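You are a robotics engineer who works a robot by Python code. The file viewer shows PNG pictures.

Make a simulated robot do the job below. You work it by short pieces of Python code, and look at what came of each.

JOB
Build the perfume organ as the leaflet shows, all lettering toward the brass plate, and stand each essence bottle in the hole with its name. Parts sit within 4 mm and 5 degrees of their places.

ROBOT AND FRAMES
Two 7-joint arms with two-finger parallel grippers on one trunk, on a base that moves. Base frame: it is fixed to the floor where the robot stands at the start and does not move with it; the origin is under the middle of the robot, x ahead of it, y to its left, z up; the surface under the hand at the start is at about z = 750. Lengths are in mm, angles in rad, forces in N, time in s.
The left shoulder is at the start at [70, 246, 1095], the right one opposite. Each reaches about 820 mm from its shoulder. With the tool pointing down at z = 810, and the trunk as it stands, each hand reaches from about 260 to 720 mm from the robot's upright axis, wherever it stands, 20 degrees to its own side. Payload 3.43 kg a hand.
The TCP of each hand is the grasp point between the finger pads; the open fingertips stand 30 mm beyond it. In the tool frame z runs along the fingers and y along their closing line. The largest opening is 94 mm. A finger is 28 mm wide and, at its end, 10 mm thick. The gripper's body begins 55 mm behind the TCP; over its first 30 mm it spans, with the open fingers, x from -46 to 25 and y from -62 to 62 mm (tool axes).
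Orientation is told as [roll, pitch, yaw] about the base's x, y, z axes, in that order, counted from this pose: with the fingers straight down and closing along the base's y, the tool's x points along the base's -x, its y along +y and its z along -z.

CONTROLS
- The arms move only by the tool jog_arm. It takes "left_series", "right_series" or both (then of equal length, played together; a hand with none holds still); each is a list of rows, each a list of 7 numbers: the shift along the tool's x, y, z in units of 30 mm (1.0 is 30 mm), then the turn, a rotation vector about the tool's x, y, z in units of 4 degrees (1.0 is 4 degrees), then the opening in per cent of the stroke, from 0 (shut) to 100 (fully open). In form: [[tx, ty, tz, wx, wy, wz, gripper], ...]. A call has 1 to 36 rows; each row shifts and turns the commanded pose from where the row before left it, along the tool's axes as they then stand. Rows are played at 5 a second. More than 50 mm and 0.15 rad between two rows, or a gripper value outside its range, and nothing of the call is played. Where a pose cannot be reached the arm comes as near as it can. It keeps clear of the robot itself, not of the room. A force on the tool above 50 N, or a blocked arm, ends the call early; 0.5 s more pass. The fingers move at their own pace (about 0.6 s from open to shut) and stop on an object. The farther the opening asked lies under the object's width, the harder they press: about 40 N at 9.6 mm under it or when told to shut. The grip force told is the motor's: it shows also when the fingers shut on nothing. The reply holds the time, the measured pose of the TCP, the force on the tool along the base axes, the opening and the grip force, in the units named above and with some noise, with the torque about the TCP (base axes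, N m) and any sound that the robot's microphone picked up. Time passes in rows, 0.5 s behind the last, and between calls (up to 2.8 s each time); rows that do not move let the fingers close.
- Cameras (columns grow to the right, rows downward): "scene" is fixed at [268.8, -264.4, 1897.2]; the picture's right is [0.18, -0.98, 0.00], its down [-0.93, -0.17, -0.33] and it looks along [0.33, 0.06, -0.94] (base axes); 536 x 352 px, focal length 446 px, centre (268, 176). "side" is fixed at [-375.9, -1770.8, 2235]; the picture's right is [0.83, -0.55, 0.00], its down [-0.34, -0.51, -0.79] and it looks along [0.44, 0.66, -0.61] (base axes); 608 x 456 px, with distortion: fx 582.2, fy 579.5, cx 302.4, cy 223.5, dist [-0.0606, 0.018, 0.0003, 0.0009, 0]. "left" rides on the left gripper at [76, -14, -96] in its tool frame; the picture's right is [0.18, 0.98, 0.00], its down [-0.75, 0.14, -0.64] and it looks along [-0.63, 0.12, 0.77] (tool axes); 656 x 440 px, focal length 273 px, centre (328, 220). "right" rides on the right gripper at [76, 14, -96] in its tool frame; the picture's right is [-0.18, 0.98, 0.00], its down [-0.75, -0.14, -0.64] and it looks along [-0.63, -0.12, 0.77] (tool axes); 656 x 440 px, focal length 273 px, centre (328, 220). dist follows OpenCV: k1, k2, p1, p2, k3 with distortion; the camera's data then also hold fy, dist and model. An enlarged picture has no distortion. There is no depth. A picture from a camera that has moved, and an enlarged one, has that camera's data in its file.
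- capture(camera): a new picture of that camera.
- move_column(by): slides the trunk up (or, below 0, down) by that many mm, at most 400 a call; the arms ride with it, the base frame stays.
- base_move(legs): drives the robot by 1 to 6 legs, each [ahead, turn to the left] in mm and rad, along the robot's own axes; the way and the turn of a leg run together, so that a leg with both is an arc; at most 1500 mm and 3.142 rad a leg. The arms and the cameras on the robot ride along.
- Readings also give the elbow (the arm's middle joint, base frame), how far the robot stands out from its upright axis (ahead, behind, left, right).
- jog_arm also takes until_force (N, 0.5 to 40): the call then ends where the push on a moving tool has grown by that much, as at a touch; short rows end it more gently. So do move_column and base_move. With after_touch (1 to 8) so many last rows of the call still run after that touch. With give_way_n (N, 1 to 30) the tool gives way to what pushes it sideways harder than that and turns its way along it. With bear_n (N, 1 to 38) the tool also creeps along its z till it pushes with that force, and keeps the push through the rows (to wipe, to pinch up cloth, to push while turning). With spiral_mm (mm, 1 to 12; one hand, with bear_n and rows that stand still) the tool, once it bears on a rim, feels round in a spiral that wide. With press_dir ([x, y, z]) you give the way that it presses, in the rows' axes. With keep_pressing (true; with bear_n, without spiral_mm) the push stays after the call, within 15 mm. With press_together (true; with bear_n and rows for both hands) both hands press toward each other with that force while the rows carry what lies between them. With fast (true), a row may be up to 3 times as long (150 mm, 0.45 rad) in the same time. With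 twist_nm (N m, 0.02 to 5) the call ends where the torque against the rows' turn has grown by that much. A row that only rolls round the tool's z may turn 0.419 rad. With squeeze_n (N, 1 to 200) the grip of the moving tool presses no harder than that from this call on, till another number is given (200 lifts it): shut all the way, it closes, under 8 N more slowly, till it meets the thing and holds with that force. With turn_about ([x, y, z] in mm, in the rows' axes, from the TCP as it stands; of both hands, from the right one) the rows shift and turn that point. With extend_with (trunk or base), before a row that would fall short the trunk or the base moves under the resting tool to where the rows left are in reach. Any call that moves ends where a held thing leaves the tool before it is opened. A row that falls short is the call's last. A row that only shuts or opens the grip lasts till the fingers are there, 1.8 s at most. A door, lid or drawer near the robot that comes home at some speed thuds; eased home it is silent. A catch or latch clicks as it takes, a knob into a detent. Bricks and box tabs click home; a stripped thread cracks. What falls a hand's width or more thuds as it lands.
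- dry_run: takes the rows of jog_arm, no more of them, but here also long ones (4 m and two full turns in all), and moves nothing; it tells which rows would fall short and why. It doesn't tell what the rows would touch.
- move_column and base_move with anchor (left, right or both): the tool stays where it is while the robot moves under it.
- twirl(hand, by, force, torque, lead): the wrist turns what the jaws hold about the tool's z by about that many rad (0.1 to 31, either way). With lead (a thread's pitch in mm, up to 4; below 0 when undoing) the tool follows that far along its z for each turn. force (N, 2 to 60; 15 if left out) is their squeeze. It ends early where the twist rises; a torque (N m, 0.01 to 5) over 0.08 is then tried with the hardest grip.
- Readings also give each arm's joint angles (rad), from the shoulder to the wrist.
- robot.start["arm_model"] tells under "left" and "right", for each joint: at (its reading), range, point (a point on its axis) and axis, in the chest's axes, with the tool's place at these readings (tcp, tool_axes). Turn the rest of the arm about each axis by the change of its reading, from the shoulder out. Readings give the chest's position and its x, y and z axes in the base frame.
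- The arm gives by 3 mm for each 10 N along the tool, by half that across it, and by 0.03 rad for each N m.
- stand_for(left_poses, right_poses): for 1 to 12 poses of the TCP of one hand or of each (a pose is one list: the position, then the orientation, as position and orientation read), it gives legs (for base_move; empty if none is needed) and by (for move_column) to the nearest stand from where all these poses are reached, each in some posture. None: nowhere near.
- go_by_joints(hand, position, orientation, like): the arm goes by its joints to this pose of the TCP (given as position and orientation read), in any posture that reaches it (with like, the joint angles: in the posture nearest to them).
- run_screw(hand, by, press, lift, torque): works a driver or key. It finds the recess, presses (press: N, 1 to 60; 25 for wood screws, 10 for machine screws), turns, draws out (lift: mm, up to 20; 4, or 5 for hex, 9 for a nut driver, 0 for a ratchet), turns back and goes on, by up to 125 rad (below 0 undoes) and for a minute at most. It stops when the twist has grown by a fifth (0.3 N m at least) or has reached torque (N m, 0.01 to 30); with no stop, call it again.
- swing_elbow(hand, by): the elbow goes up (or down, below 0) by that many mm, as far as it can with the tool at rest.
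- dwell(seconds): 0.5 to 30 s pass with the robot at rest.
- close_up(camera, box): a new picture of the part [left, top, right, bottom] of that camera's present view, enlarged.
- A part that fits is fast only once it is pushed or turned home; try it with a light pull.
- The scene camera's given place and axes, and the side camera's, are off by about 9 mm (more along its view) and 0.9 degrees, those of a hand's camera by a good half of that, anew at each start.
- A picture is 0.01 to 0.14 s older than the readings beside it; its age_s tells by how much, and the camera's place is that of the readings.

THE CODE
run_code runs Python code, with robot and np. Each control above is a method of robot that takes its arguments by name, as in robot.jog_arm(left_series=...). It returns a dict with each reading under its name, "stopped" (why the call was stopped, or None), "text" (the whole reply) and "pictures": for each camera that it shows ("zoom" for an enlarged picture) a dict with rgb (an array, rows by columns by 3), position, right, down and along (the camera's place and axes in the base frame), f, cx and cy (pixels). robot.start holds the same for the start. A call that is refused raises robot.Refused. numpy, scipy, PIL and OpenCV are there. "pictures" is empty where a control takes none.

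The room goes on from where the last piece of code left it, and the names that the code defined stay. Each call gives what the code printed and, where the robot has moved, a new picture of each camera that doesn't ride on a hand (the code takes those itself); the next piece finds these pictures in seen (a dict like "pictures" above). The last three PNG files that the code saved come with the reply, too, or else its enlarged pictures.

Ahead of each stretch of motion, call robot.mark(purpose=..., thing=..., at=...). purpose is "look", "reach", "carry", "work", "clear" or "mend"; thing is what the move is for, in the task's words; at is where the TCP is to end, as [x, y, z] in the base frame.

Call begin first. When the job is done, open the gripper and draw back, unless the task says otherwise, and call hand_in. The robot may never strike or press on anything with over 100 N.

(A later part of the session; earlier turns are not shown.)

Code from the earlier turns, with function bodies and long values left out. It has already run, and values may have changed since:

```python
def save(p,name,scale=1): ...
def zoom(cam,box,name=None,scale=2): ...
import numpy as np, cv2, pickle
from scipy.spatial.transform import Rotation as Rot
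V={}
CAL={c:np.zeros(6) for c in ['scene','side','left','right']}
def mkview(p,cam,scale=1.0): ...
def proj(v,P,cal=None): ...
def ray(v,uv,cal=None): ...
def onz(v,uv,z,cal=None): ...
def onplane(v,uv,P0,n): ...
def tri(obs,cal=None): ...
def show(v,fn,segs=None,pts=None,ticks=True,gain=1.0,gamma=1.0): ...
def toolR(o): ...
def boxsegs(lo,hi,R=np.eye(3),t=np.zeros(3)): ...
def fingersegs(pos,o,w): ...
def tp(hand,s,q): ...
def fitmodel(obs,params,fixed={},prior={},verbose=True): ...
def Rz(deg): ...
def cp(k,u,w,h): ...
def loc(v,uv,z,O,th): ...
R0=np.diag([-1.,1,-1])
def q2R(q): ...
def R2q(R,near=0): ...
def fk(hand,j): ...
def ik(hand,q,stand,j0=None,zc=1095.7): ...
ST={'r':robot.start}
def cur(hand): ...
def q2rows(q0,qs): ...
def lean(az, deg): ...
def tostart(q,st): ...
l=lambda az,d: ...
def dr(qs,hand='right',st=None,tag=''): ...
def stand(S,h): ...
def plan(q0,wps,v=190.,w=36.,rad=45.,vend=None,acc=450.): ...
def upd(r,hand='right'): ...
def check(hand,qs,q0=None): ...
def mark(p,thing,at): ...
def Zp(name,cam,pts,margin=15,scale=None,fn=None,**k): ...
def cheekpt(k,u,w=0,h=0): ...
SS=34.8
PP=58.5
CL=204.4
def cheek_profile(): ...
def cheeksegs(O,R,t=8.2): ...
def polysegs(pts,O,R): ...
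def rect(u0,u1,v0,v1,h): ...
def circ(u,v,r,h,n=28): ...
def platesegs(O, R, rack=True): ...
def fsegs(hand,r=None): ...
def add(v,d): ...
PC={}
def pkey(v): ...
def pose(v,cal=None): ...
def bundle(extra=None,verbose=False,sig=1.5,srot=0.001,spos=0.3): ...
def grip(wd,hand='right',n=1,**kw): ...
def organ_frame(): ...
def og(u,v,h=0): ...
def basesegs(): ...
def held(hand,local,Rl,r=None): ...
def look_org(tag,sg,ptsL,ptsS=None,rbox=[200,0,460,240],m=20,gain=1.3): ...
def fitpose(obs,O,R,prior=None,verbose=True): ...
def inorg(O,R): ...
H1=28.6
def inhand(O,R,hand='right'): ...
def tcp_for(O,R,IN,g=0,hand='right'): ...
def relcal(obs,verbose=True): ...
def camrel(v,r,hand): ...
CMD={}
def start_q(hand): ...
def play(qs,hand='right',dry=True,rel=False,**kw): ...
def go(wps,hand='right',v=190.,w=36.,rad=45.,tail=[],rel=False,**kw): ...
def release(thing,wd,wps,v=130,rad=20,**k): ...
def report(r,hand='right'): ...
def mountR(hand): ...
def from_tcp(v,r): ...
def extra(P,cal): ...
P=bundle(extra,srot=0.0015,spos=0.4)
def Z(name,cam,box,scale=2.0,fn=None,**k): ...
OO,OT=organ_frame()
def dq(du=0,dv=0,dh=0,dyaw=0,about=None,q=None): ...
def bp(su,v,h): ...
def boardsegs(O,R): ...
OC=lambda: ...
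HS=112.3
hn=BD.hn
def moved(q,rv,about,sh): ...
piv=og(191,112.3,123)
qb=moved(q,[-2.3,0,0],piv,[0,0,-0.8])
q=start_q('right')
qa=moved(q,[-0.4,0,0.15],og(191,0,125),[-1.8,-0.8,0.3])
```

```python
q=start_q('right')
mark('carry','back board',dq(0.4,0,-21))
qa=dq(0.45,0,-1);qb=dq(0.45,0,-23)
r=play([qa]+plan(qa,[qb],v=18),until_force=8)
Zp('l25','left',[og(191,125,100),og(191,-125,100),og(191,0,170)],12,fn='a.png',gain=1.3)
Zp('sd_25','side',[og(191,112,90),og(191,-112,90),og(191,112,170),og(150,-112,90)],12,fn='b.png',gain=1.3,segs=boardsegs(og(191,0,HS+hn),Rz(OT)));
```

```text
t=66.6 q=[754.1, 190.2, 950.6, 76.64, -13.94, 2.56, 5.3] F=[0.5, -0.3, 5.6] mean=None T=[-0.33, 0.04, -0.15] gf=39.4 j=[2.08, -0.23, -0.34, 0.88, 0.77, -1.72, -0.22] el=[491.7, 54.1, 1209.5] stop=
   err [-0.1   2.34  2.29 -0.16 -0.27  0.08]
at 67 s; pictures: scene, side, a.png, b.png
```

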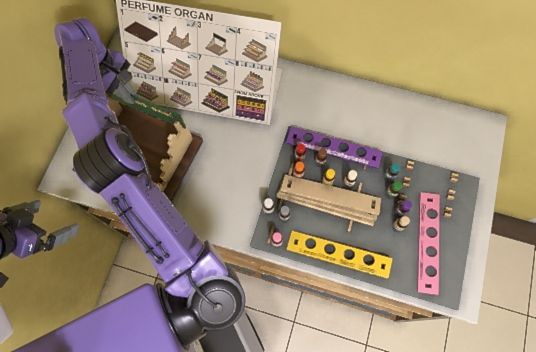

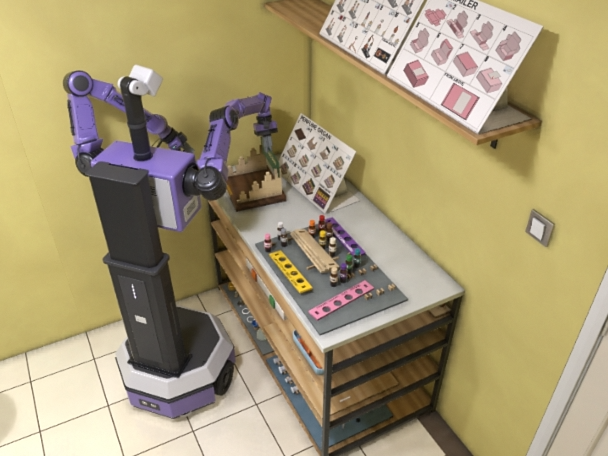

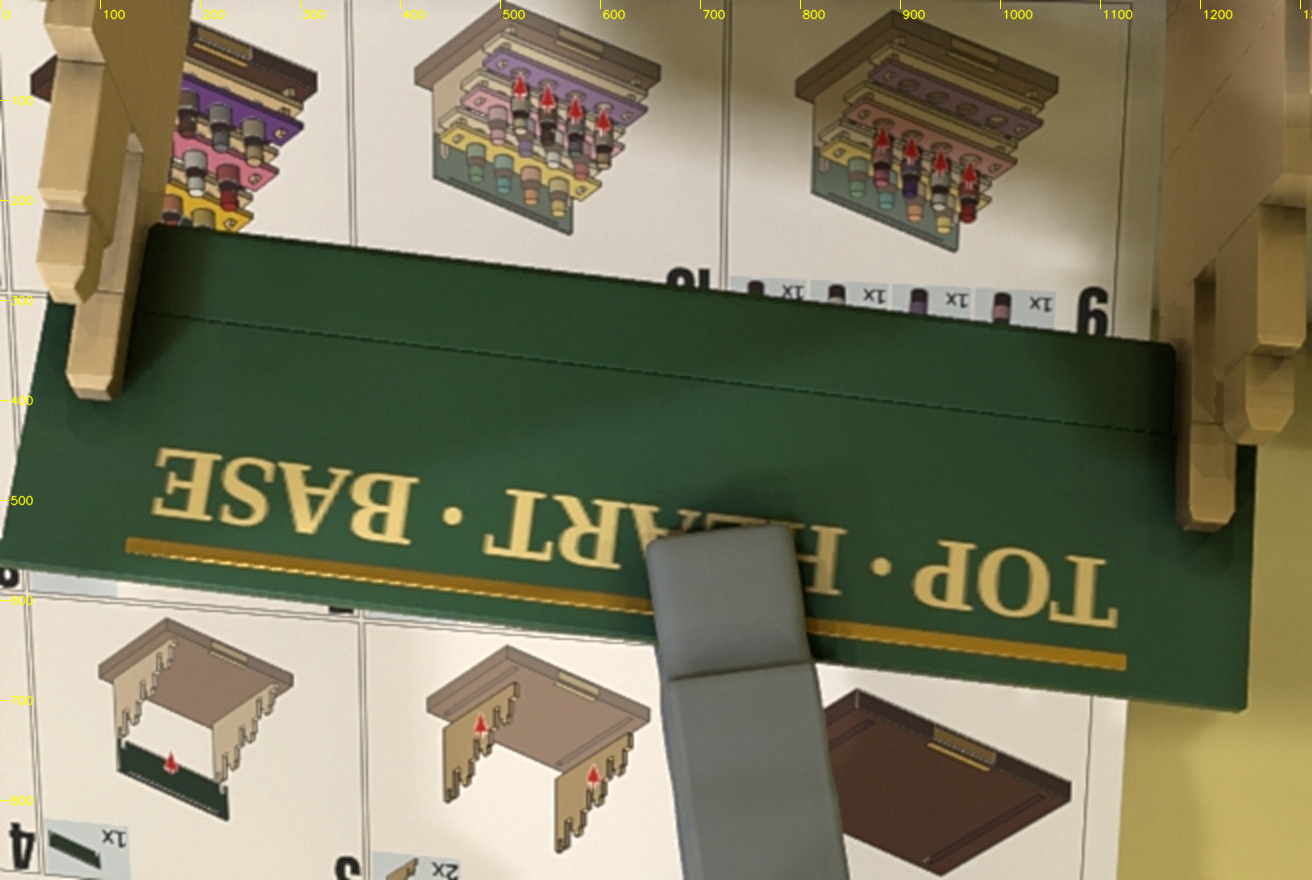

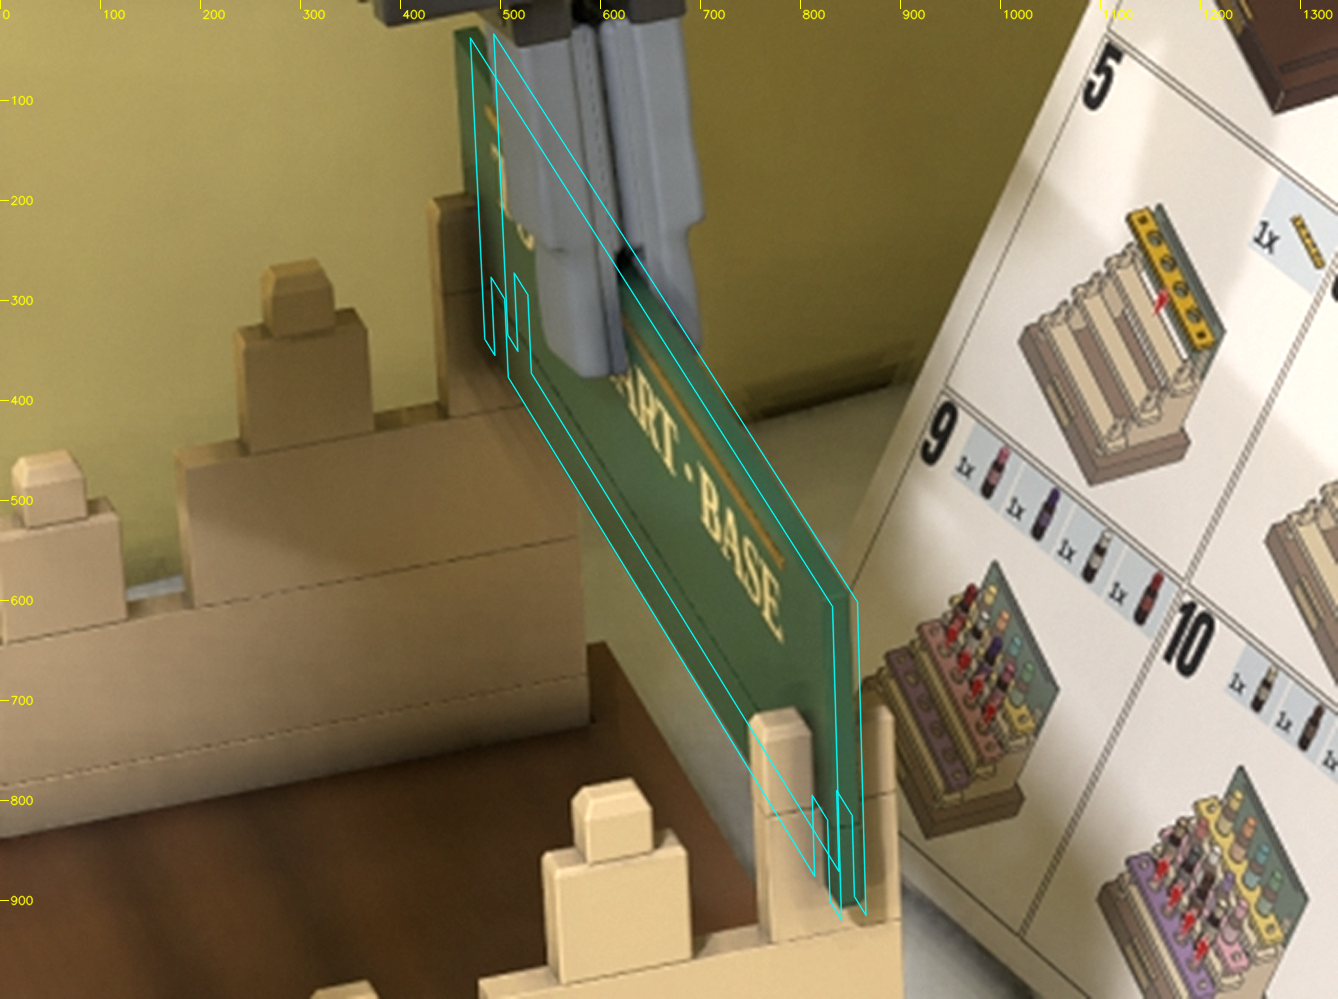

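```python
lib9=r'''
def box_edges(lo,hi): return [(a,b) for a,b in boxsegs(lo,hi)]
def loop(pts): pts=[np.array(p,float) for p in pts];return list(zip(pts,pts[1:]+pts[:1]))
def mk_cheek():
    t=4.4;B=[([0,-t,0],[CL,t,H1])];E=[]
    for k in range(3):
        u=k*PP;h=H1+k*SS
        if k: B.append(([u,-t,h-SS],[CL,t,h]))
        B+=[([u+15.2,-t,h],[u+43.3,t,h+27.2]),([u+22.3,-t,h+27.2],[u+36.2,t,h+37.5]),([u+24.5,-t+2,h+37.5],[u+34,t-2,h+41.8])]
        for w in(-t,t):
            E+=[((u,w,h),(u+15.2,w,h)),((u,w,h),(u,w,h-(SS if k else 12))),((u+15.2,w,h),(u+15.2,w,h+26)),((u+43.3,w,h),(u+43.3,w,h+26)),((u+43.3,w,h),(u+PP,w,h)),((u+22.3,w,h+27.5),(u+22.3,w,h+37.2)),((u+36.2,w,h+27.5),(u+36.2,w,h+37.2)),((u+PP,w,h),(CL,w,h))]
        E+=[((u,-t,h),(u,t,h)),((u+15.2,-t,h),(u+15.2,t,h)),((u+22.3,-t,h+27.2),(u+22.3,t,h+27.2))]
    h=H1+2*SS
    B+=[([3*PP,-t,h],[CL,t,128.6]),([3*PP,-t,128.6],[187.8,t,148]),([194.3,-t,128.6],[CL,t,148])]
    for w in(-t,t): E+=[((3*PP,w,h),(3*PP,w,146)),((CL,w,17),(CL,w,146))]
    return dict(boxes=B,edges=[(np.array(a,float),np.array(b,float)) for a,b in E])
def mk_plate(rack):
    B=[([-25,-130.4,-8],[25,130.4,0])];E=box_edges(*B[0]);a=7.5 if rack else 14.6
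    for v in(-112.3,112.3): E+=loop(rect(-a,a,v-5.1,v+5.1,0))
    if rack:
        for v in(-75,-25,25,75): E+=loop(circ(6.1,v,14.65,0,20))
    return dict(boxes=B,edges=E)
def mk_board():
    t=2.7;L=125;hn=54.9;H=74.5
    B=[([-t,-L,-hn],[t,L,0]),([-t,-107.3,-H],[t,107.3,-hn]),([-t,-L,-H],[t,-117.4,-hn]),([-t,117.4,-H],[t,L,-hn])]
    E=box_edges(*B[0])+[(np.array([-t,-105,-H]),np.array([-t,105,-H]))]
    return dict(boxes=B,edges=E)
def mk_base():
    B=[([-13,-140,-24],[217,140,0])];E=loop(rect(-13,217,-140,140,0))+loop(rect(-12,-2,-40.3,40.3,0.3))[0:0]
    return dict(boxes=B,edges=E)
def mk_bottle():
    # origin: middle of the cap's top
    return dict(boxes=[([-9,-9,-20],[9,9,0]),([-12,-12,-79.5],[12,12,-24])],edges=[],bottle=True)
W={}
def put(name,model,O,R): W[name]=dict(model,O=np.array(O,float),R=np.array(R,float))
def hand_boxes(hand):
    r=ST['r'];R=toolR(r[hand+'_orientation']);p=np.array(r[hand+'_position']);w=r[hand+'_grip_width']/2
    B=[([-17,w-1,-58],[17,w+19,4]),([-17,-w-19,-58],[17,-w+1,4]),([-16,w-1,0],[16,w+14,32]),([-16,-w-14,0],[16,-w+1,32]),([-27,-56,-110],[27,56,-52]),([-50,-32,-115],[0,32,-60]),([-50,-50,-260],[50,50,-100])]
    return p,R,B
def occluded(c,X,objs,cam=None):
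    occ=np.zeros(len(X),bool)
    for O,R,B in objs:
        o=R.T@(c-O);d=(X-O)@R-o
        d=np.where(np.abs(d)<1e-9,1e-9,d)
        for lo,hi in B:
            lo=np.array(lo)+0.45;hi=np.array(hi)-0.45
            if (o>lo).all() and (o<hi).all(): continue
            t1=(lo-o)/d;t2=(hi-o)/d
            tn=np.minimum(t1,t2).max(1);tf=np.maximum(t1,t2).min(1)
            occ|=(tn<tf)&(tn<1)&(tf>0)
    return occ
def world_boxes(v):
    objs=[(o['O'],o['R'],o['boxes']) for o in W.values()]
    objs+=v.get('hands',[])
    if 'arm' in v and v['cam']!='right': objs+=v['arm']
    return objs
def arm_boxes():
    r=ST['r'];A=np.array(r['chest axes']).T;c=np.array(r['chest position']);a,B,pts=fk('right',r['right_joint angles'])
    P_=[c+A@pts[i] for i in(1,3,5)];out=[]
    for p,q in zip(P_,P_[1:]):
        L=np.linalg.norm(q-p);x=(q-p)/L;y=np.cross([0,0,1],x);y/=np.linalg.norm(y)
        out.append((p,np.stack([x,y,np.cross(x,y)],1),[([-60,-55,-55],[L+45,55,55])]))
    return out
def Z(name,cam,box,scale=2.0,fn=None,**k):
    r=robot.close_up(camera=cam,box=[int(round(b)) for b in box])
    V[name]=mkview(r['pictures']['zoom'],cam,scale)
    if cam in('left','right'): from_tcp(V[name],ST['r'])
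    V[name]['hands']=[hand_boxes('left'),hand_boxes('right')];V[name]['arm']=arm_boxes()
    if fn: show(name,fn,**k)
    return V[name]
def samples(o,step=3.0):
    Pts=[];Dir=[]
    for a,b in o['edges']:
        L=np.linalg.norm(b-a);n=max(1,int(round(L/(step if L<60 else step*2))))
        for t in (np.arange(n)+0.5)/n: Pts.append(a+(b-a)*t);Dir.append((b-a)/L)
    return np.array(Pts),np.array(Dir)
def vis_samples(v,name):
    o=W[name];R,c=pose(v)
    if o.get('bottle'):
        d=o['R'].T@(c-o['O']);az=np.arctan2(d[1],d[0]);Pts=[];Dir=[]
        for a in np.linspace(0,2*np.pi,32,endpoint=False):
            far=np.cos(a-az)<-0.1
            if far: Pts.append([(CAPR-0.3)*np.cos(a),(CAPR-0.3)*np.sin(a),-0.3]);Dir.append([-np.sin(a),np.cos(a),0])
            elif np.cos(a-az)>0.2: Pts.append([CAPR*np.cos(a),CAPR*np.sin(a),-CAPH]);Dir.append([-np.sin(a),np.cos(a),0])
        for s in(-1,1):
            rr=np.hypot(d[0],d[1])
            if rr>3*BODR:
                a=az+s*np.arccos(CAPR/rr)
                for z in np.linspace(-3,-CAPH+2,5): Pts.append([CAPR*np.cos(a),CAPR*np.sin(a),z]);Dir.append([0,0,1])
                a=az+s*np.arccos(BODR/rr)
                for z in np.linspace(-34,-76,12): Pts.append([BODR*np.cos(a),BODR*np.sin(a),z]);Dir.append([0,0,1])
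        p,d=np.array(Pts,float),np.array(Dir,float)
        objs=[(q['O'],q['R'],q['boxes']) for n,q in W.items() if n!=name]+v.get('hands',[])+(v.get('arm',[]) if v['cam']!='right' else [])
    else: p,d=samples(o);objs=world_boxes(v)
    X=o['O']+p@o['R'].T;uv=proj(v,X);h,w=v['img'].shape[:2]
    ok=(uv[:,0]>8)&(uv[:,0]<w-8)&(uv[:,1]>8)&(uv[:,1]<h-8)&((X-c)@R[:,2]>20)
    ok[ok]=~occluded(c,X[ok],objs)
    return p[ok],d[ok]
CAPR,CAPH,BODR=10.6,19.5,13.6
def prep(v):
    if 'lab' not in v:
        a=v['img'].astype(np.float32)/255;a=a**0.6*100
        v['lab']=cv2.GaussianBlur(a,(0,0),1.5)
    return v['lab']
def search(v,X,D,rng):
    img=prep(v);R,c=pose(v);uv=proj(v,X);tg=proj(v,X+D*0.5)-uv;ln=np.linalg.norm(tg,axis=1);tg/=ln[:,None]+1e-9
    n=np.stack([-tg[:,1],tg[:,0]],1);ppm=v['f']/((X-c)@R[:,2])
    K=41;s=np.linspace(-1,1,K)[None,:]*(rng*ppm)[:,None]
    def prof(off):
        acc=0
        for al in(-1,-.5,0,.5,1):
            xy=uv[:,None,:]+n[:,None,:]*(s+off)[...,None]+(tg*(al*2*ln)[:,None])[:,None,:]-0.5
            acc=acc+cv2.remap(img,xy[...,0].astype(np.float32),xy[...,1].astype(np.float32),cv2.INTER_LINEAR,borderMode=cv2.BORDER_REPLICATE)
        return acc/5
    g=np.linalg.norm(prof(1.5)-prof(-1.5),axis=2)
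    pk=np.zeros_like(g,bool);pk[:,1:-1]=(g[:,1:-1]>=g[:,:-2])&(g[:,1:-1]>=g[:,2:])
    sc=np.sqrt(g)*pk*np.exp(-0.5*(np.linspace(-1,1,K)/0.8)**2)
    i=sc.argmax(1);ar=np.arange(len(i));gm=g[ar,i];ii=np.clip(i,1,K-2)
    den=g[ar,ii-1]-2*g[ar,ii]+g[ar,ii+1];dl=np.where(np.abs(den)>1e-6,0.5*(g[ar,ii-1]-g[ar,ii+1])/np.where(np.abs(den)>1e-6,den,1),0).clip(-1,1)
    off=s[ar,i]+dl*(s[:,1]-s[:,0])
    wt=np.clip((gm-1.0)/3,0,1)*(sc.max(1)>0)*(ln/ppm>0.08)
    return uv+n*off[:,None],n,ppm,wt
def efit(views,free,fixed=(),cams=(),rngs=(4,2.5,1.5,1.0),verbose=True):
    """free: {name:(rot sd deg x3, pos sd x3)} in the object's own axes; cams: views whose pose may be corrected"""
    names=list(free);keys=list({pkey(V[v]) for v in cams})
    base={n:(W[n]['O'].copy(),W[n]['R'].copy()) for n in names};pc0={k:PC.get(k,np.zeros(6)).copy() for k in keys}
    x=np.zeros(6*(len(names)+len(keys)))
    sd=np.concatenate([np.array(free[n],float) for n in names]+[[.25,.25,.25,1.5,1.5,1.5]]*len(keys))
    def state(x):
        S={n:(base[n][0]+base[n][1]@x[6*i+3:6*i+6],base[n][1]@Rot.from_rotvec(np.radians(x[6*i:6*i+3])).as_matrix()) for i,n in enumerate(names)}
        m=6*len(names);C={k:pc0[k]+np.r_[np.radians(x[m+6*i:m+6*i+3]),x[m+6*i+3:m+6*i+6]] for i,k in enumerate(keys)}
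        return S,C
    for rng in rngs:
        data=[]
        for vn in views:
            v=V[vn]
            for n in names+list(fixed):
                p,d=vis_samples(v,n)
                if len(p)==0: continue
                tgt,nn,ppm,wt=search(v,W[n]['O']+p@W[n]['R'].T,d@W[n]['R'].T,rng);k=wt>0
                if k.any(): data.append((vn,n,p[k],tgt[k],nn[k],ppm[k],wt[k]))
        def parts(x):
            S,C=state(x);cal={**CAL,**PC,**C};out=[]
            for vn,n,p,tgt,nn,ppm,wt in data:
                O,R=S.get(n,(W[n]['O'],W[n]['R']))
                out.append(((proj(V[vn],O+p@R.T,cal)-tgt)*nn).sum(1)/ppm)
            return out
        wts=[d[6] for d in data];c=max(0.25,rng/4)
        for it in range(5):
            e=parts(x);ww=np.concatenate([w_/(1+(e_/c)**2)*(1 if it else 1) for w_,e_ in zip(wts,e)]);sw=np.sqrt(ww)/0.7
            r0=np.concatenate(e);J=np.zeros((len(r0),len(x)))
            for j in range(len(x)):
                xx=x.copy();xx[j]+=1e-3;J[:,j]=(np.concatenate(parts(xx))-r0)/1e-3
            A=(J*sw[:,None]).T@(J*sw[:,None])+np.diag(1/sd**2)
            x=x-np.linalg.solve(A,(J*sw[:,None]).T@(r0*sw)+x/sd**2)
        S,C=state(x);PC.update(C)
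        for n in names: W[n]['O'],W[n]['R']=S[n]
    if verbose:
        e=parts(x);post=np.sqrt(np.diag(np.linalg.inv(A)))
        for i,n in enumerate(names):
            print(n,'moved',x[6*i:6*i+6].round(2),'sd',post[6*i:6*i+6].round(2),{d[0]:(len(e_),int((np.abs(e_)<0.4).mean()*100)) for d,e_ in zip(data,e) if d[1]==n})
        for k in keys: print(' cam',k[0],np.degrees(PC[k][:3]).round(2),PC[k][3:].round(1))
def overlay(vn,names,fn,gain=1.25,gamma=0.9):
    v=V[vn];a=np.clip(255*(v['img']*gain/255.)**gamma,0,255).astype(np.uint8).copy()
    cols=[(0,255,255),(255,0,0),(0,255,0),(255,0,255),(255,255,0),(0,120,255)]
    for i,n in enumerate(names):
        p,d=vis_samples(v,n)
        if len(p)==0: continue
        o=W[n];A=proj(v,o['O']+(p-d*.6)@o['R'].T)-.5;B=proj(v,o['O']+(p+d*.6)@o['R'].T)-.5
        for s,e in zip(A,B): cv2.line(a,tuple(int(t*16) for t in s),tuple(int(t*16) for t in e),cols[i%6],1,cv2.LINE_AA,4)
    show(dict(v,img=a),fn)
def eul(R): return Rot.from_matrix(R).as_euler('ZYX',degrees=True).round(2)
'''
exec(lib9);open('lib9.py','w').write(lib9)
def frame_from(FL,FR,pitch):
    v=(FL-FR)/np.linalg.norm(FL-FR);u=np.cross(v,[0,0,1]);u/=np.linalg.norm(u);h=np.cross(u,v)
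    R=np.stack([u,v,h],1)@Rot.from_euler('y',pitch,degrees=True).as_matrix();return (FL+FR)/2+R@[25,0,0],R
put('base',mk_base(),OO,Rz(OT));put('CL',mk_cheek(),og(0,112.3,-16.3),Rz(OT));put('CR',mk_cheek(),og(0,-112.3,-16.3),Rz(OT));put('board',mk_board(),og(191,0,HS+hn),Rz(OT))
put('S1',mk_plate(False),*frame_from(P['S_FL'],P['S_FR'],18.3));put('S2',mk_plate(False),*frame_from(P['S2_FL'],P['S2_FR'],19));put('S3',mk_plate(False),*frame_from(P['S3_FL'],P['S3_FR'],20))
put('yellow',mk_plate(True),*frame_from(P['Y_FL'],P['Y_FR'],0));put('pink',mk_plate(True),*frame_from(P['P_FL'],P['P_FR'],0));put('purple',mk_plate(True),*frame_from(P['U_FL'],P['U_FR'],0))
BOT=['Lemon','Orange','Mint','Lime','Rose','Lily','Lavender','Jasmine','Sandal','Musk','Coffee','Vanilla']
for b in BOT: put(b,mk_bottle(),P[b],np.eye(3))
Zp('sd_s','side',[P['S3_FL'],P['S_BL'],P['S_BR'],P['S3_FR']],15)
Zp('sc_s','scene',[P['S3_FL'],P['S_BL'],P['S_BR'],P['S3_FR']],15)
fr=[2,2,2,2,2,2]
efit(['sd_s','sc_s'],{'S1':fr,'S2':fr,'S3':fr},rngs=(2,1.2,1))
for n in('S1','S2','S3'): print(n,W[n]['O'].round(1),eul(W[n]['R']))
overlay('sd_s',['S1','S2','S3'],'a.png');overlay('sc_s',['S1','S2','S3'],'b.png')
```

```text
S1 moved [-0.07  0.27  0.01 -0.05  0.21 -0.11] sd [0.05 0.19 0.07 0.12 0.08 0.11] {'sd_s': (228, 81), 'sc_s': (243, 86)}
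S2 moved [-0.01  4.64 -0.06  0.17  0.03 -1.6 ] sd [0.11 0.86 0.12 0.23 0.16 0.39] {'sd_s': (122, 90), 'sc_s': (126, 89)}
S3 moved [-0.02  2.53  0.2   0.05  0.26 -0.63] sd [0.12 0.67 0.12 0.25 0.14 0.32] {'sd_s': (130, 76), 'sc_s': (120, 79)}
S1 [ 641.  -352.8  787.4] [-3.73 18.56  1.08]
S2 [ 629.6 -349.2  780.2] [-6.05 23.64  0.26]
S3 [ 619.4 -344.8  774.8] [-6.9  22.53  0.1 ]
at 67 s; pictures: a.png, b.png
```

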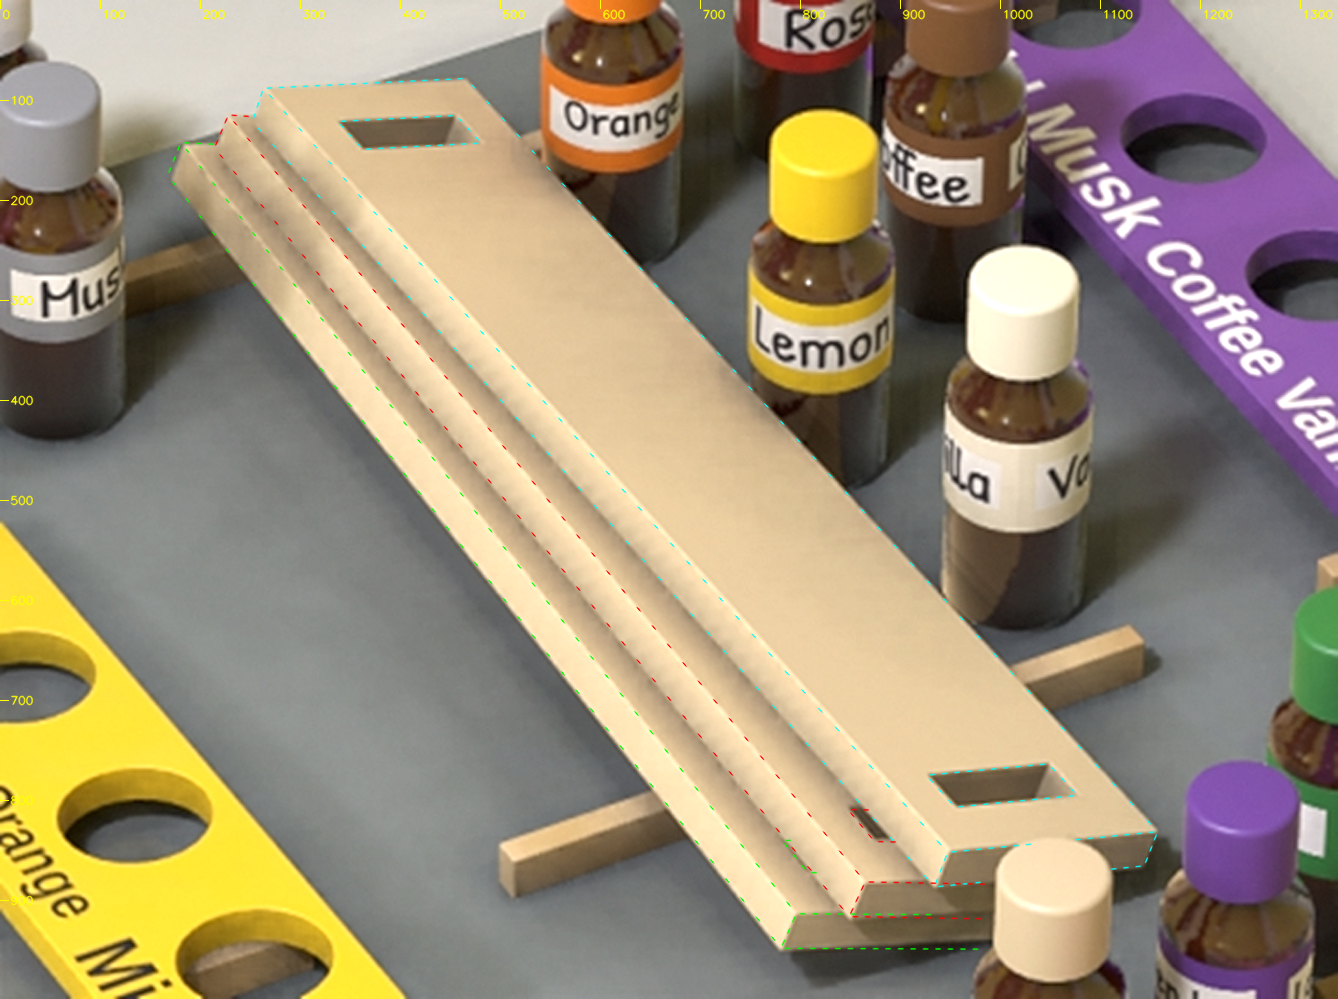

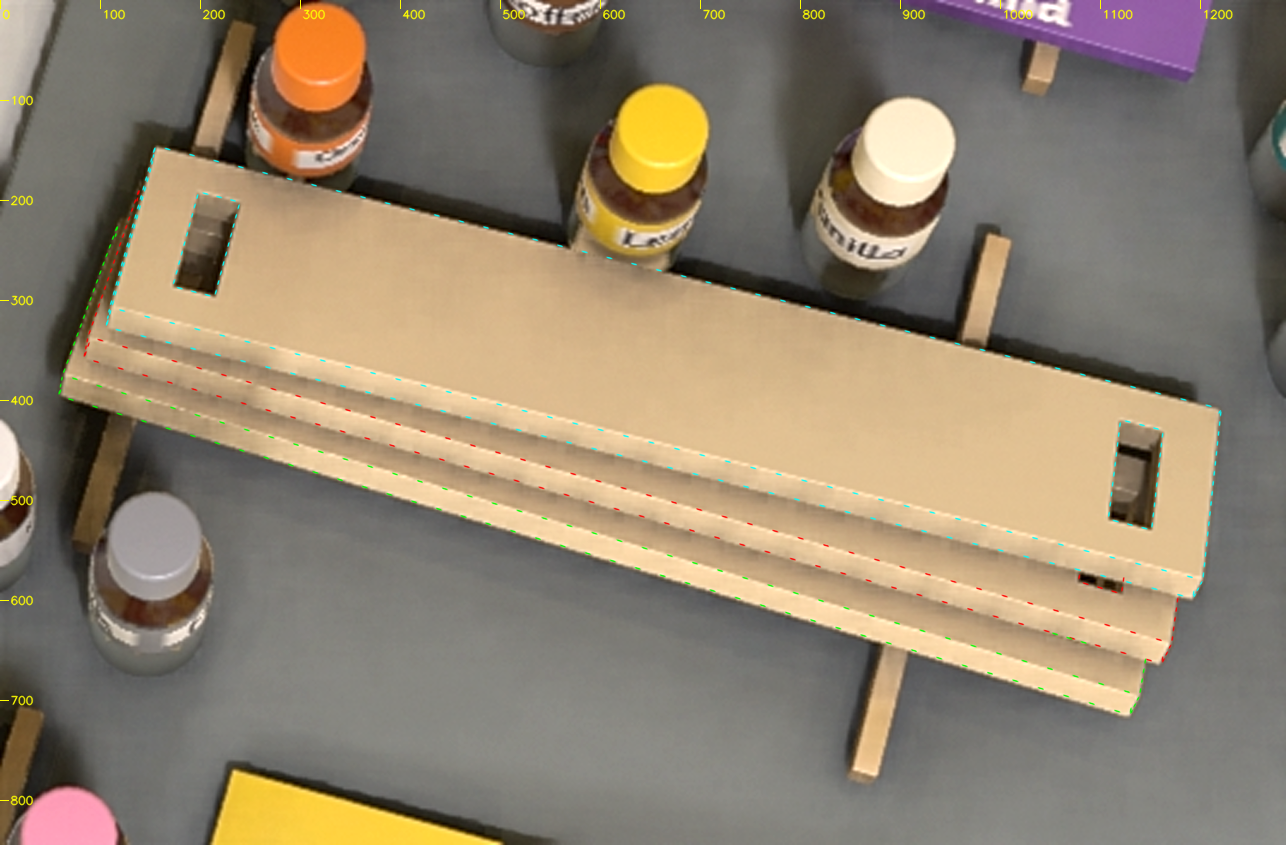

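```python
g1=['Lemon','Orange','Rose','Coffee','Vanilla'];g2=['Lily','Musk','Jasmine'];g3=['Mint','Lime','Lavender','Sandal']
fb=[.01,.01,.01,2,2,.3]
for i,g in enumerate((g1,g2,g3)):
    pts=[P[b] for b in g]+[P[b]-[0,0,80] for b in g]
    Zp(f'sd_b{i}','side',pts,20);Zp(f'sc_b{i}','scene',pts,20)
    efit([f'sd_b{i}',f'sc_b{i}'],{b:fb for b in g},rngs=(2,1.2,1))
overlay('sd_b0',g1,'a.png');overlay('sc_b2',g3,'b.png')
for n in('yellow','pink','purple'):
    o=W[n];pts=[o['O']+o['R']@[u,v,0] for u in(-25,25) for v in(-130,130)]
    Zp('sd_'+n,'side',pts,12);Zp('sc_'+n,'scene',pts,12);efit(['sd_'+n,'sc_'+n],{n:fr},rngs=(2,1.2,1));print(n,o['O'].round(1),eul(o['R']))
overlay('sc_yellow',['yellow'],'c.png')
print({b:W[b]['O'].round(1).tolist() for b in BOT})
```

```text
Lemon moved [ 0.   -0.    0.    0.46 -0.16  0.16] sd [0.01 0.01 0.01 0.17 0.14 0.22] {'sd_b0': (55, 76), 'sc_b0': (60, 66)}
Orange moved [ 0.   -0.    0.    0.84  0.32  0.06] sd [0.01 0.01 0.01 0.18 0.13 0.22] {'sd_b0': (57, 61), 'sc_b0': (63, 52)}
Rose moved [ 0.   -0.   -0.    0.86  0.43  0.05] sd [0.01 0.01 0.01 0.21 0.14 0.23] {'sd_b0': (60, 53), 'sc_b0': (58, 65)}
Coffee moved [ 0.   -0.   -0.    0.55 -0.22  0.18] sd [0.01 0.01 0.01 0.18 0.13 0.24] {'sd_b0': (49, 69), 'sc_b0': (62, 77)}
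Vanilla moved [ 0.   -0.   -0.    0.41 -0.17  0.19] sd [0.01 0.01 0.01 0.15 0.12 0.23] {'sd_b0': (59, 72), 'sc_b0': (63, 71)}
Lily moved [ 0.    0.    0.    0.15 -0.03 -0.04] sd [0.01 0.01 0.01 0.19 0.14 0.22] {'sd_b1': (47, 65), 'sc_b1': (62, 62)}
Musk moved [ 0.   -0.   -0.    0.07  0.08 -0.06] sd [0.01 0.01 0.01 0.17 0.14 0.23] {'sd_b1': (62, 54), 'sc_b1': (62, 61)}
Jasmine moved [-0.   -0.    0.    0.62  0.54 -0.11] sd [0.01 0.01 0.01 0.16 0.13 0.23] {'sd_b1': (63, 61), 'sc_b1': (63, 77)}
Mint moved [ 0.   -0.    0.    0.96  0.11 -0.06] sd [0.01 0.01 0.01 0.17 0.13 0.21] {'sd_b2': (54, 53), 'sc_b2': (56, 67)}
Lime moved [-0.   -0.    0.    1.01 -0.47 -0.  ] sd [0.01 0.01 0.01 0.16 0.14 0.22] {'sd_b2': (50, 72), 'sc_b2': (61, 63)}
Lavender moved [ 0.   -0.    0.    0.35 -0.33 -0.06] sd [0.01 0.01 0.01 0.15 0.14 0.22] {'sd_b2': (62, 67), 'sc_b2': (59, 61)}
Sandal moved [ 0.   -0.   -0.    0.16 -0.38 -0.13] sd [0.01 0.01 0.01 0.14 0.13 0.22] {'sd_b2': (61, 57), 'sc_b2': (63, 60)}
yellow moved [ 0.07 -0.34 -0.07 -0.5  -0.17 -0.1 ] sd [0.05 0.26 0.03 0.05 0.06 0.09] {'sd_yellow': (381, 98), 'sc_yellow': (362, 97)}
yellow [ 490.5 -394.5  776.1] [-6.31 -0.34 -4.17]
pink moved [ 0.09 -0.03  0.02  0.21  0.19 -0.11] sd [0.05 0.22 0.03 0.04 0.06 0.08] {'sd_pink': (381, 93), 'sc_pink': (381, 91)}
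pink [ 565.5 -619.1  766.7] [-8.728e+01 -3.000e-02  1.100e-01]
purple moved [ 0.26 -0.16  0.12  0.16 -0.18 -0.89] sd [0.07 0.27 0.05 0.08 0.07 0.12] {'sd_purple': (291, 87), 'sc_purple': (351, 98)}
purple [ 779.1 -343.   777.8] [-6.65 -0.16  0.03]
{'Lemon': [679.6, -340.0, 837.9], 'Orange': [685.7, -259.5, 837.8], 'Mint': [724.3, -501.6, 837.7], 'Lime': [677.2, -511.3, 837.8], 'Rose': [736.8, -254.6, 837.8], 'Lily': [574.6, -198.2, 837.7], 'Lavender': [630.6, -539.2, 837.7], 'Jasmine': [493.6, -234.9, 837.6], 'Sandal': [589.7, -537.0, 837.6], 'Musk': [563.0, -241.8, 837.7], 'Coffee': [732.3, -312.4, 837.9], 'Vanilla': [686.5, -396.1, 837.9]}
at 67 s; pictures: a.png, b.png, c.png
```

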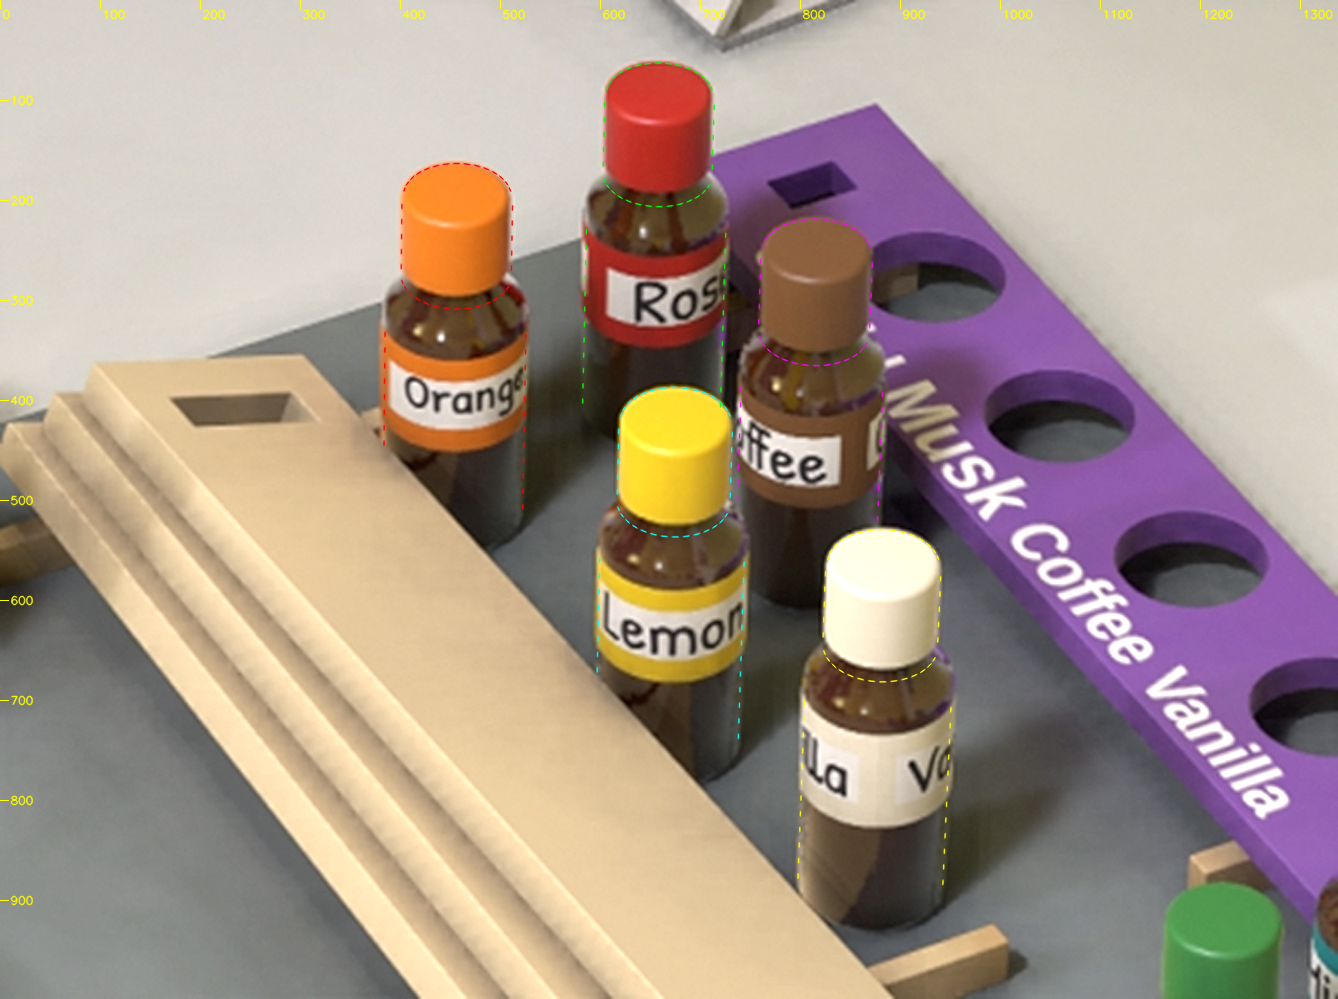

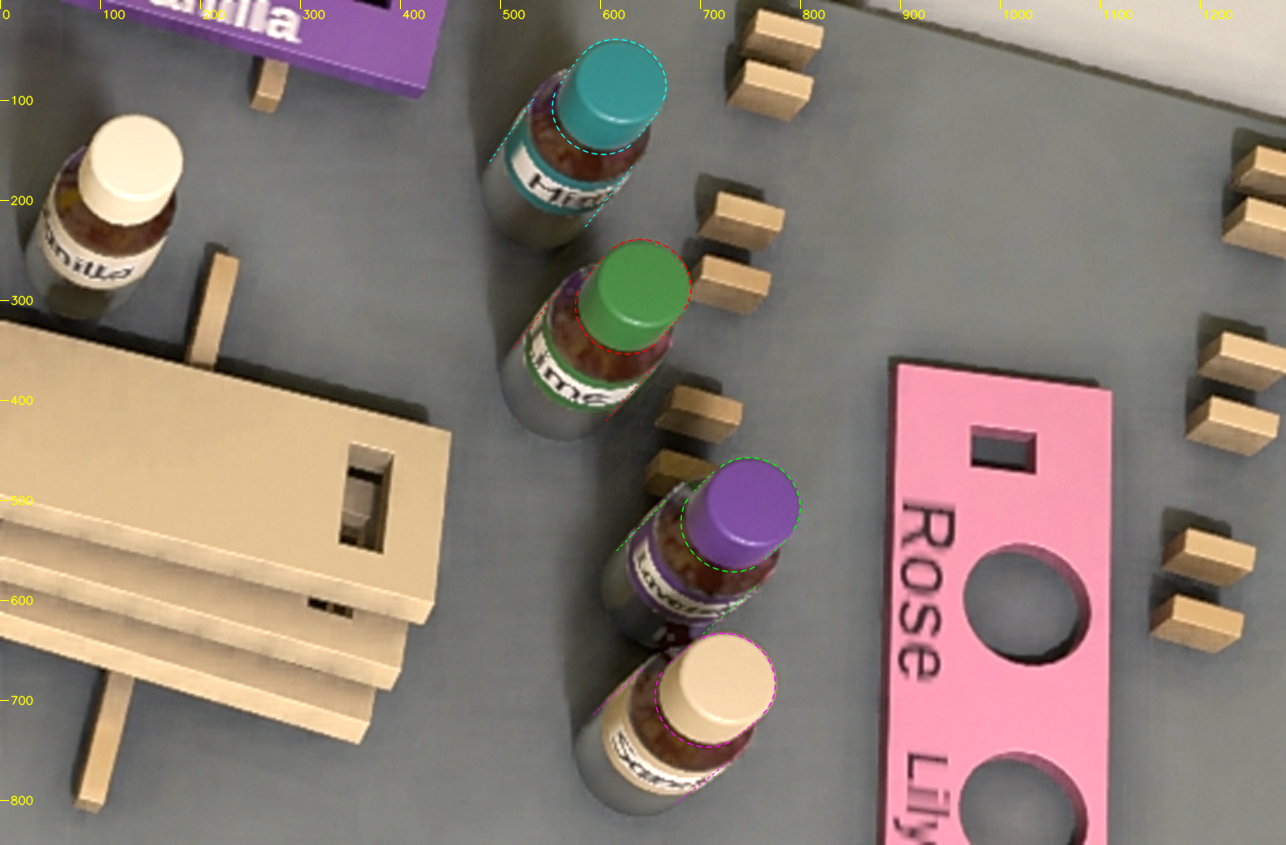

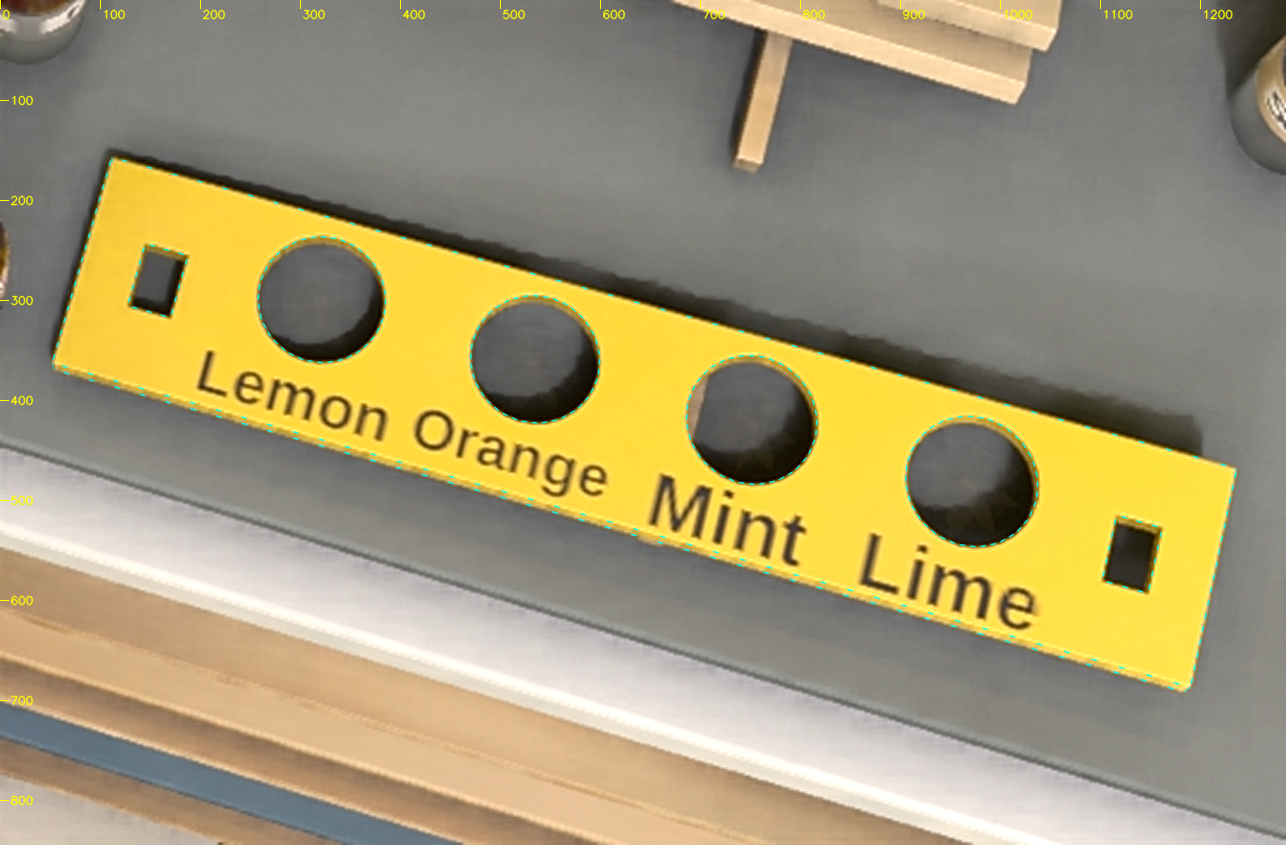

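```python
CAPH,BODR=16.0,14.0
lib10=r'''
def surf(o,step=2.0):
    if o.get('bottle'):
        pts=[]
        for z in np.arange(0,-80,-2.):
            r=CAPR if z>-CAPH else min(BODR,9+(-z-CAPH)*0.55)
            pts+=[(r*np.cos(a),r*np.sin(a),z) for a in np.linspace(0,2*np.pi,32,endpoint=False)]
        pts+=[(r*np.cos(a),r*np.sin(a),0) for r in(0,5) for a in np.linspace(0,2*np.pi,12,endpoint=False)]
        p=np.array(pts)
    else:
        L=[]
        for lo,hi in o['boxes']:
            ax=[np.linspace(lo[i],hi[i],max(2,int((hi[i]-lo[i])/step)+1)) for i in range(3)]
            for i in range(3):
                for e in(lo[i],hi[i]):
                    g=list(ax);g[i]=np.array([e]);L.append(np.stack(np.meshgrid(*g),-1).reshape(-1,3))
        p=np.concatenate(L)
    return o['O']+p@o['R'].T
def grip_boxes(wd):
    w=wd/2;s=max(52,w+15)
    return {'tip+':([-14,w,3],[14,w+10,30]),'tip-':([-14,-w-10,3],[14,-w,30]),'fin+':([-16,w-2,-55],[16,w+15.5,3]),'fin-':([-16,-w-15.5,-55],[16,-w+2,3]),
      'body':([-25,-s,-100],[25,s,-55]),'box':([-46,-35,-115],[-20,35,-62]),'cam':([62,-4,-130],[108,38,-82]),'wrist':([-50,-50,-240],[50,50,-100])}
def clearance(q,names,top=4):
    R=q2R(q);out=[]
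    for n in names:
        if np.linalg.norm(W[n]['O'][:2]-q[:2])>330: continue
        p=(surf(W[n])-q[:3])@R
        for k,(lo,hi) in grip_boxes(q[6]).items():
            d=np.maximum(np.array(lo)-p,p-np.array(hi));dd=np.linalg.norm(np.maximum(d,0),axis=1)+np.minimum(d.max(1),0)
            out.append((round(float(dd.min()),1),n,k))
    return sorted(out)[:top]
def plate_grasp(name,v,depth=6.5,wd=58,R=None,du=0):
    o=W[name];Rp=o['R'] if R is None else R
    Rt=Rp@Rz(90)@R0;p=o['O']+o['R']@[du,v,0]+Rp@[0,0,30-depth]
    return np.array([*p,*R2q(Rt,45),wd])
'''
exec(lib10);open('lib10.py','w').write(lib10)
for v in(45,50,53,56,-85):
    q=plate_grasp('S1',v);print(v,q.round(1),clearance(q,BOT+['S2','S3','purple']))
for v in(48,52,56):
    q=plate_grasp('S2',v,5.5);print('S2',v,q.round(1),clearance(q,BOT+['S3']))
    q=plate_grasp('S2',v,5.5,R=W['S2']['R']@Rot.from_euler('y',-6,degrees=True).as_matrix());print('S2 less',v,q.round(1),clearance(q,BOT+['S3']))
```

```text
45 [ 651.7 -308.8  810.5   86.1    2.3   18.4   58. ] [(-0.9, 'Lemon', 'fin-'), (1.4, 'Lemon', 'tip-'), (1.9, 'S2', 'tip+'), (8.8, 'Coffee', 'body')]
50 [ 652.  -303.8  810.6   86.1    2.3   18.4   58. ] [(1.9, 'S2', 'tip+'), (4.1, 'Lemon', 'fin-'), (6.4, 'Lemon', 'tip-'), (8.8, 'Coffee', 'body')]
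53 [ 652.2 -300.8  810.7   86.1    2.3   18.4   58. ] [(1.9, 'S2', 'tip+'), (7.1, 'Lemon', 'fin-'), (8.8, 'Coffee', 'body'), (9.3, 'Lemon', 'tip-')]
56 [ 652.4 -297.8  810.7   86.1    2.3   18.4   58. ] [(1.9, 'S2', 'tip+'), (8.8, 'Coffee', 'body'), (10.1, 'Lemon', 'fin-'), (10.4, 'Orange', 'fin-')]
-85 [ 642.4 -438.5  808.2   86.1    2.3   18.4   58. ] [(1.7, 'S2', 'tip+'), (11.4, 'S3', 'tip+'), (15.1, 'Vanilla', 'fin-'), (16.9, 'S2', 'tip-')]
S2 48 [ 644.5 -302.6  802.9   83.9    2.8   23.5   58. ] [(3.4, 'Lemon', 'fin-'), (4.0, 'S3', 'tip+'), (4.2, 'Lemon', 'body'), (5.3, 'Coffee', 'body')]
S2 less 48 [ 642.1 -302.3  803.8   83.9    2.1   17.5   58. ] [(0.7, 'S3', 'tip+'), (3.4, 'Lemon', 'fin-'), (6.2, 'Lemon', 'tip-'), (7.5, 'Lemon', 'body')]
S2 52 [ 644.9 -298.6  802.9   83.9    2.8   23.5   58. ] [(4.0, 'S3', 'tip+'), (5.3, 'Coffee', 'body'), (5.9, 'Lemon', 'body'), (7.4, 'Lemon', 'fin-')]
S2 less 52 [ 642.5 -298.4  803.8   83.9    2.1   17.5   58. ] [(0.7, 'S3', 'tip+'), (7.4, 'Lemon', 'fin-'), (8.8, 'Lemon', 'body'), (10.2, 'Lemon', 'tip-')]
S2 56 [ 645.3 -294.6  802.9   83.9    2.8   23.5   58. ] [(4.0, 'S3', 'tip+'), (5.3, 'Coffee', 'body'), (8.3, 'Orange', 'body'), (8.5, 'Lemon', 'body')]
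S2 less 56 [ 643.  -294.4  803.8   83.9    2.1   17.5   58. ] [(0.7, 'S3', 'tip+'), (9.3, 'Orange', 'fin-'), (10.7, 'Orange', 'body'), (10.8, 'Lemon', 'body')]
at 67 s; pictures: none, as the robot has not moved
```

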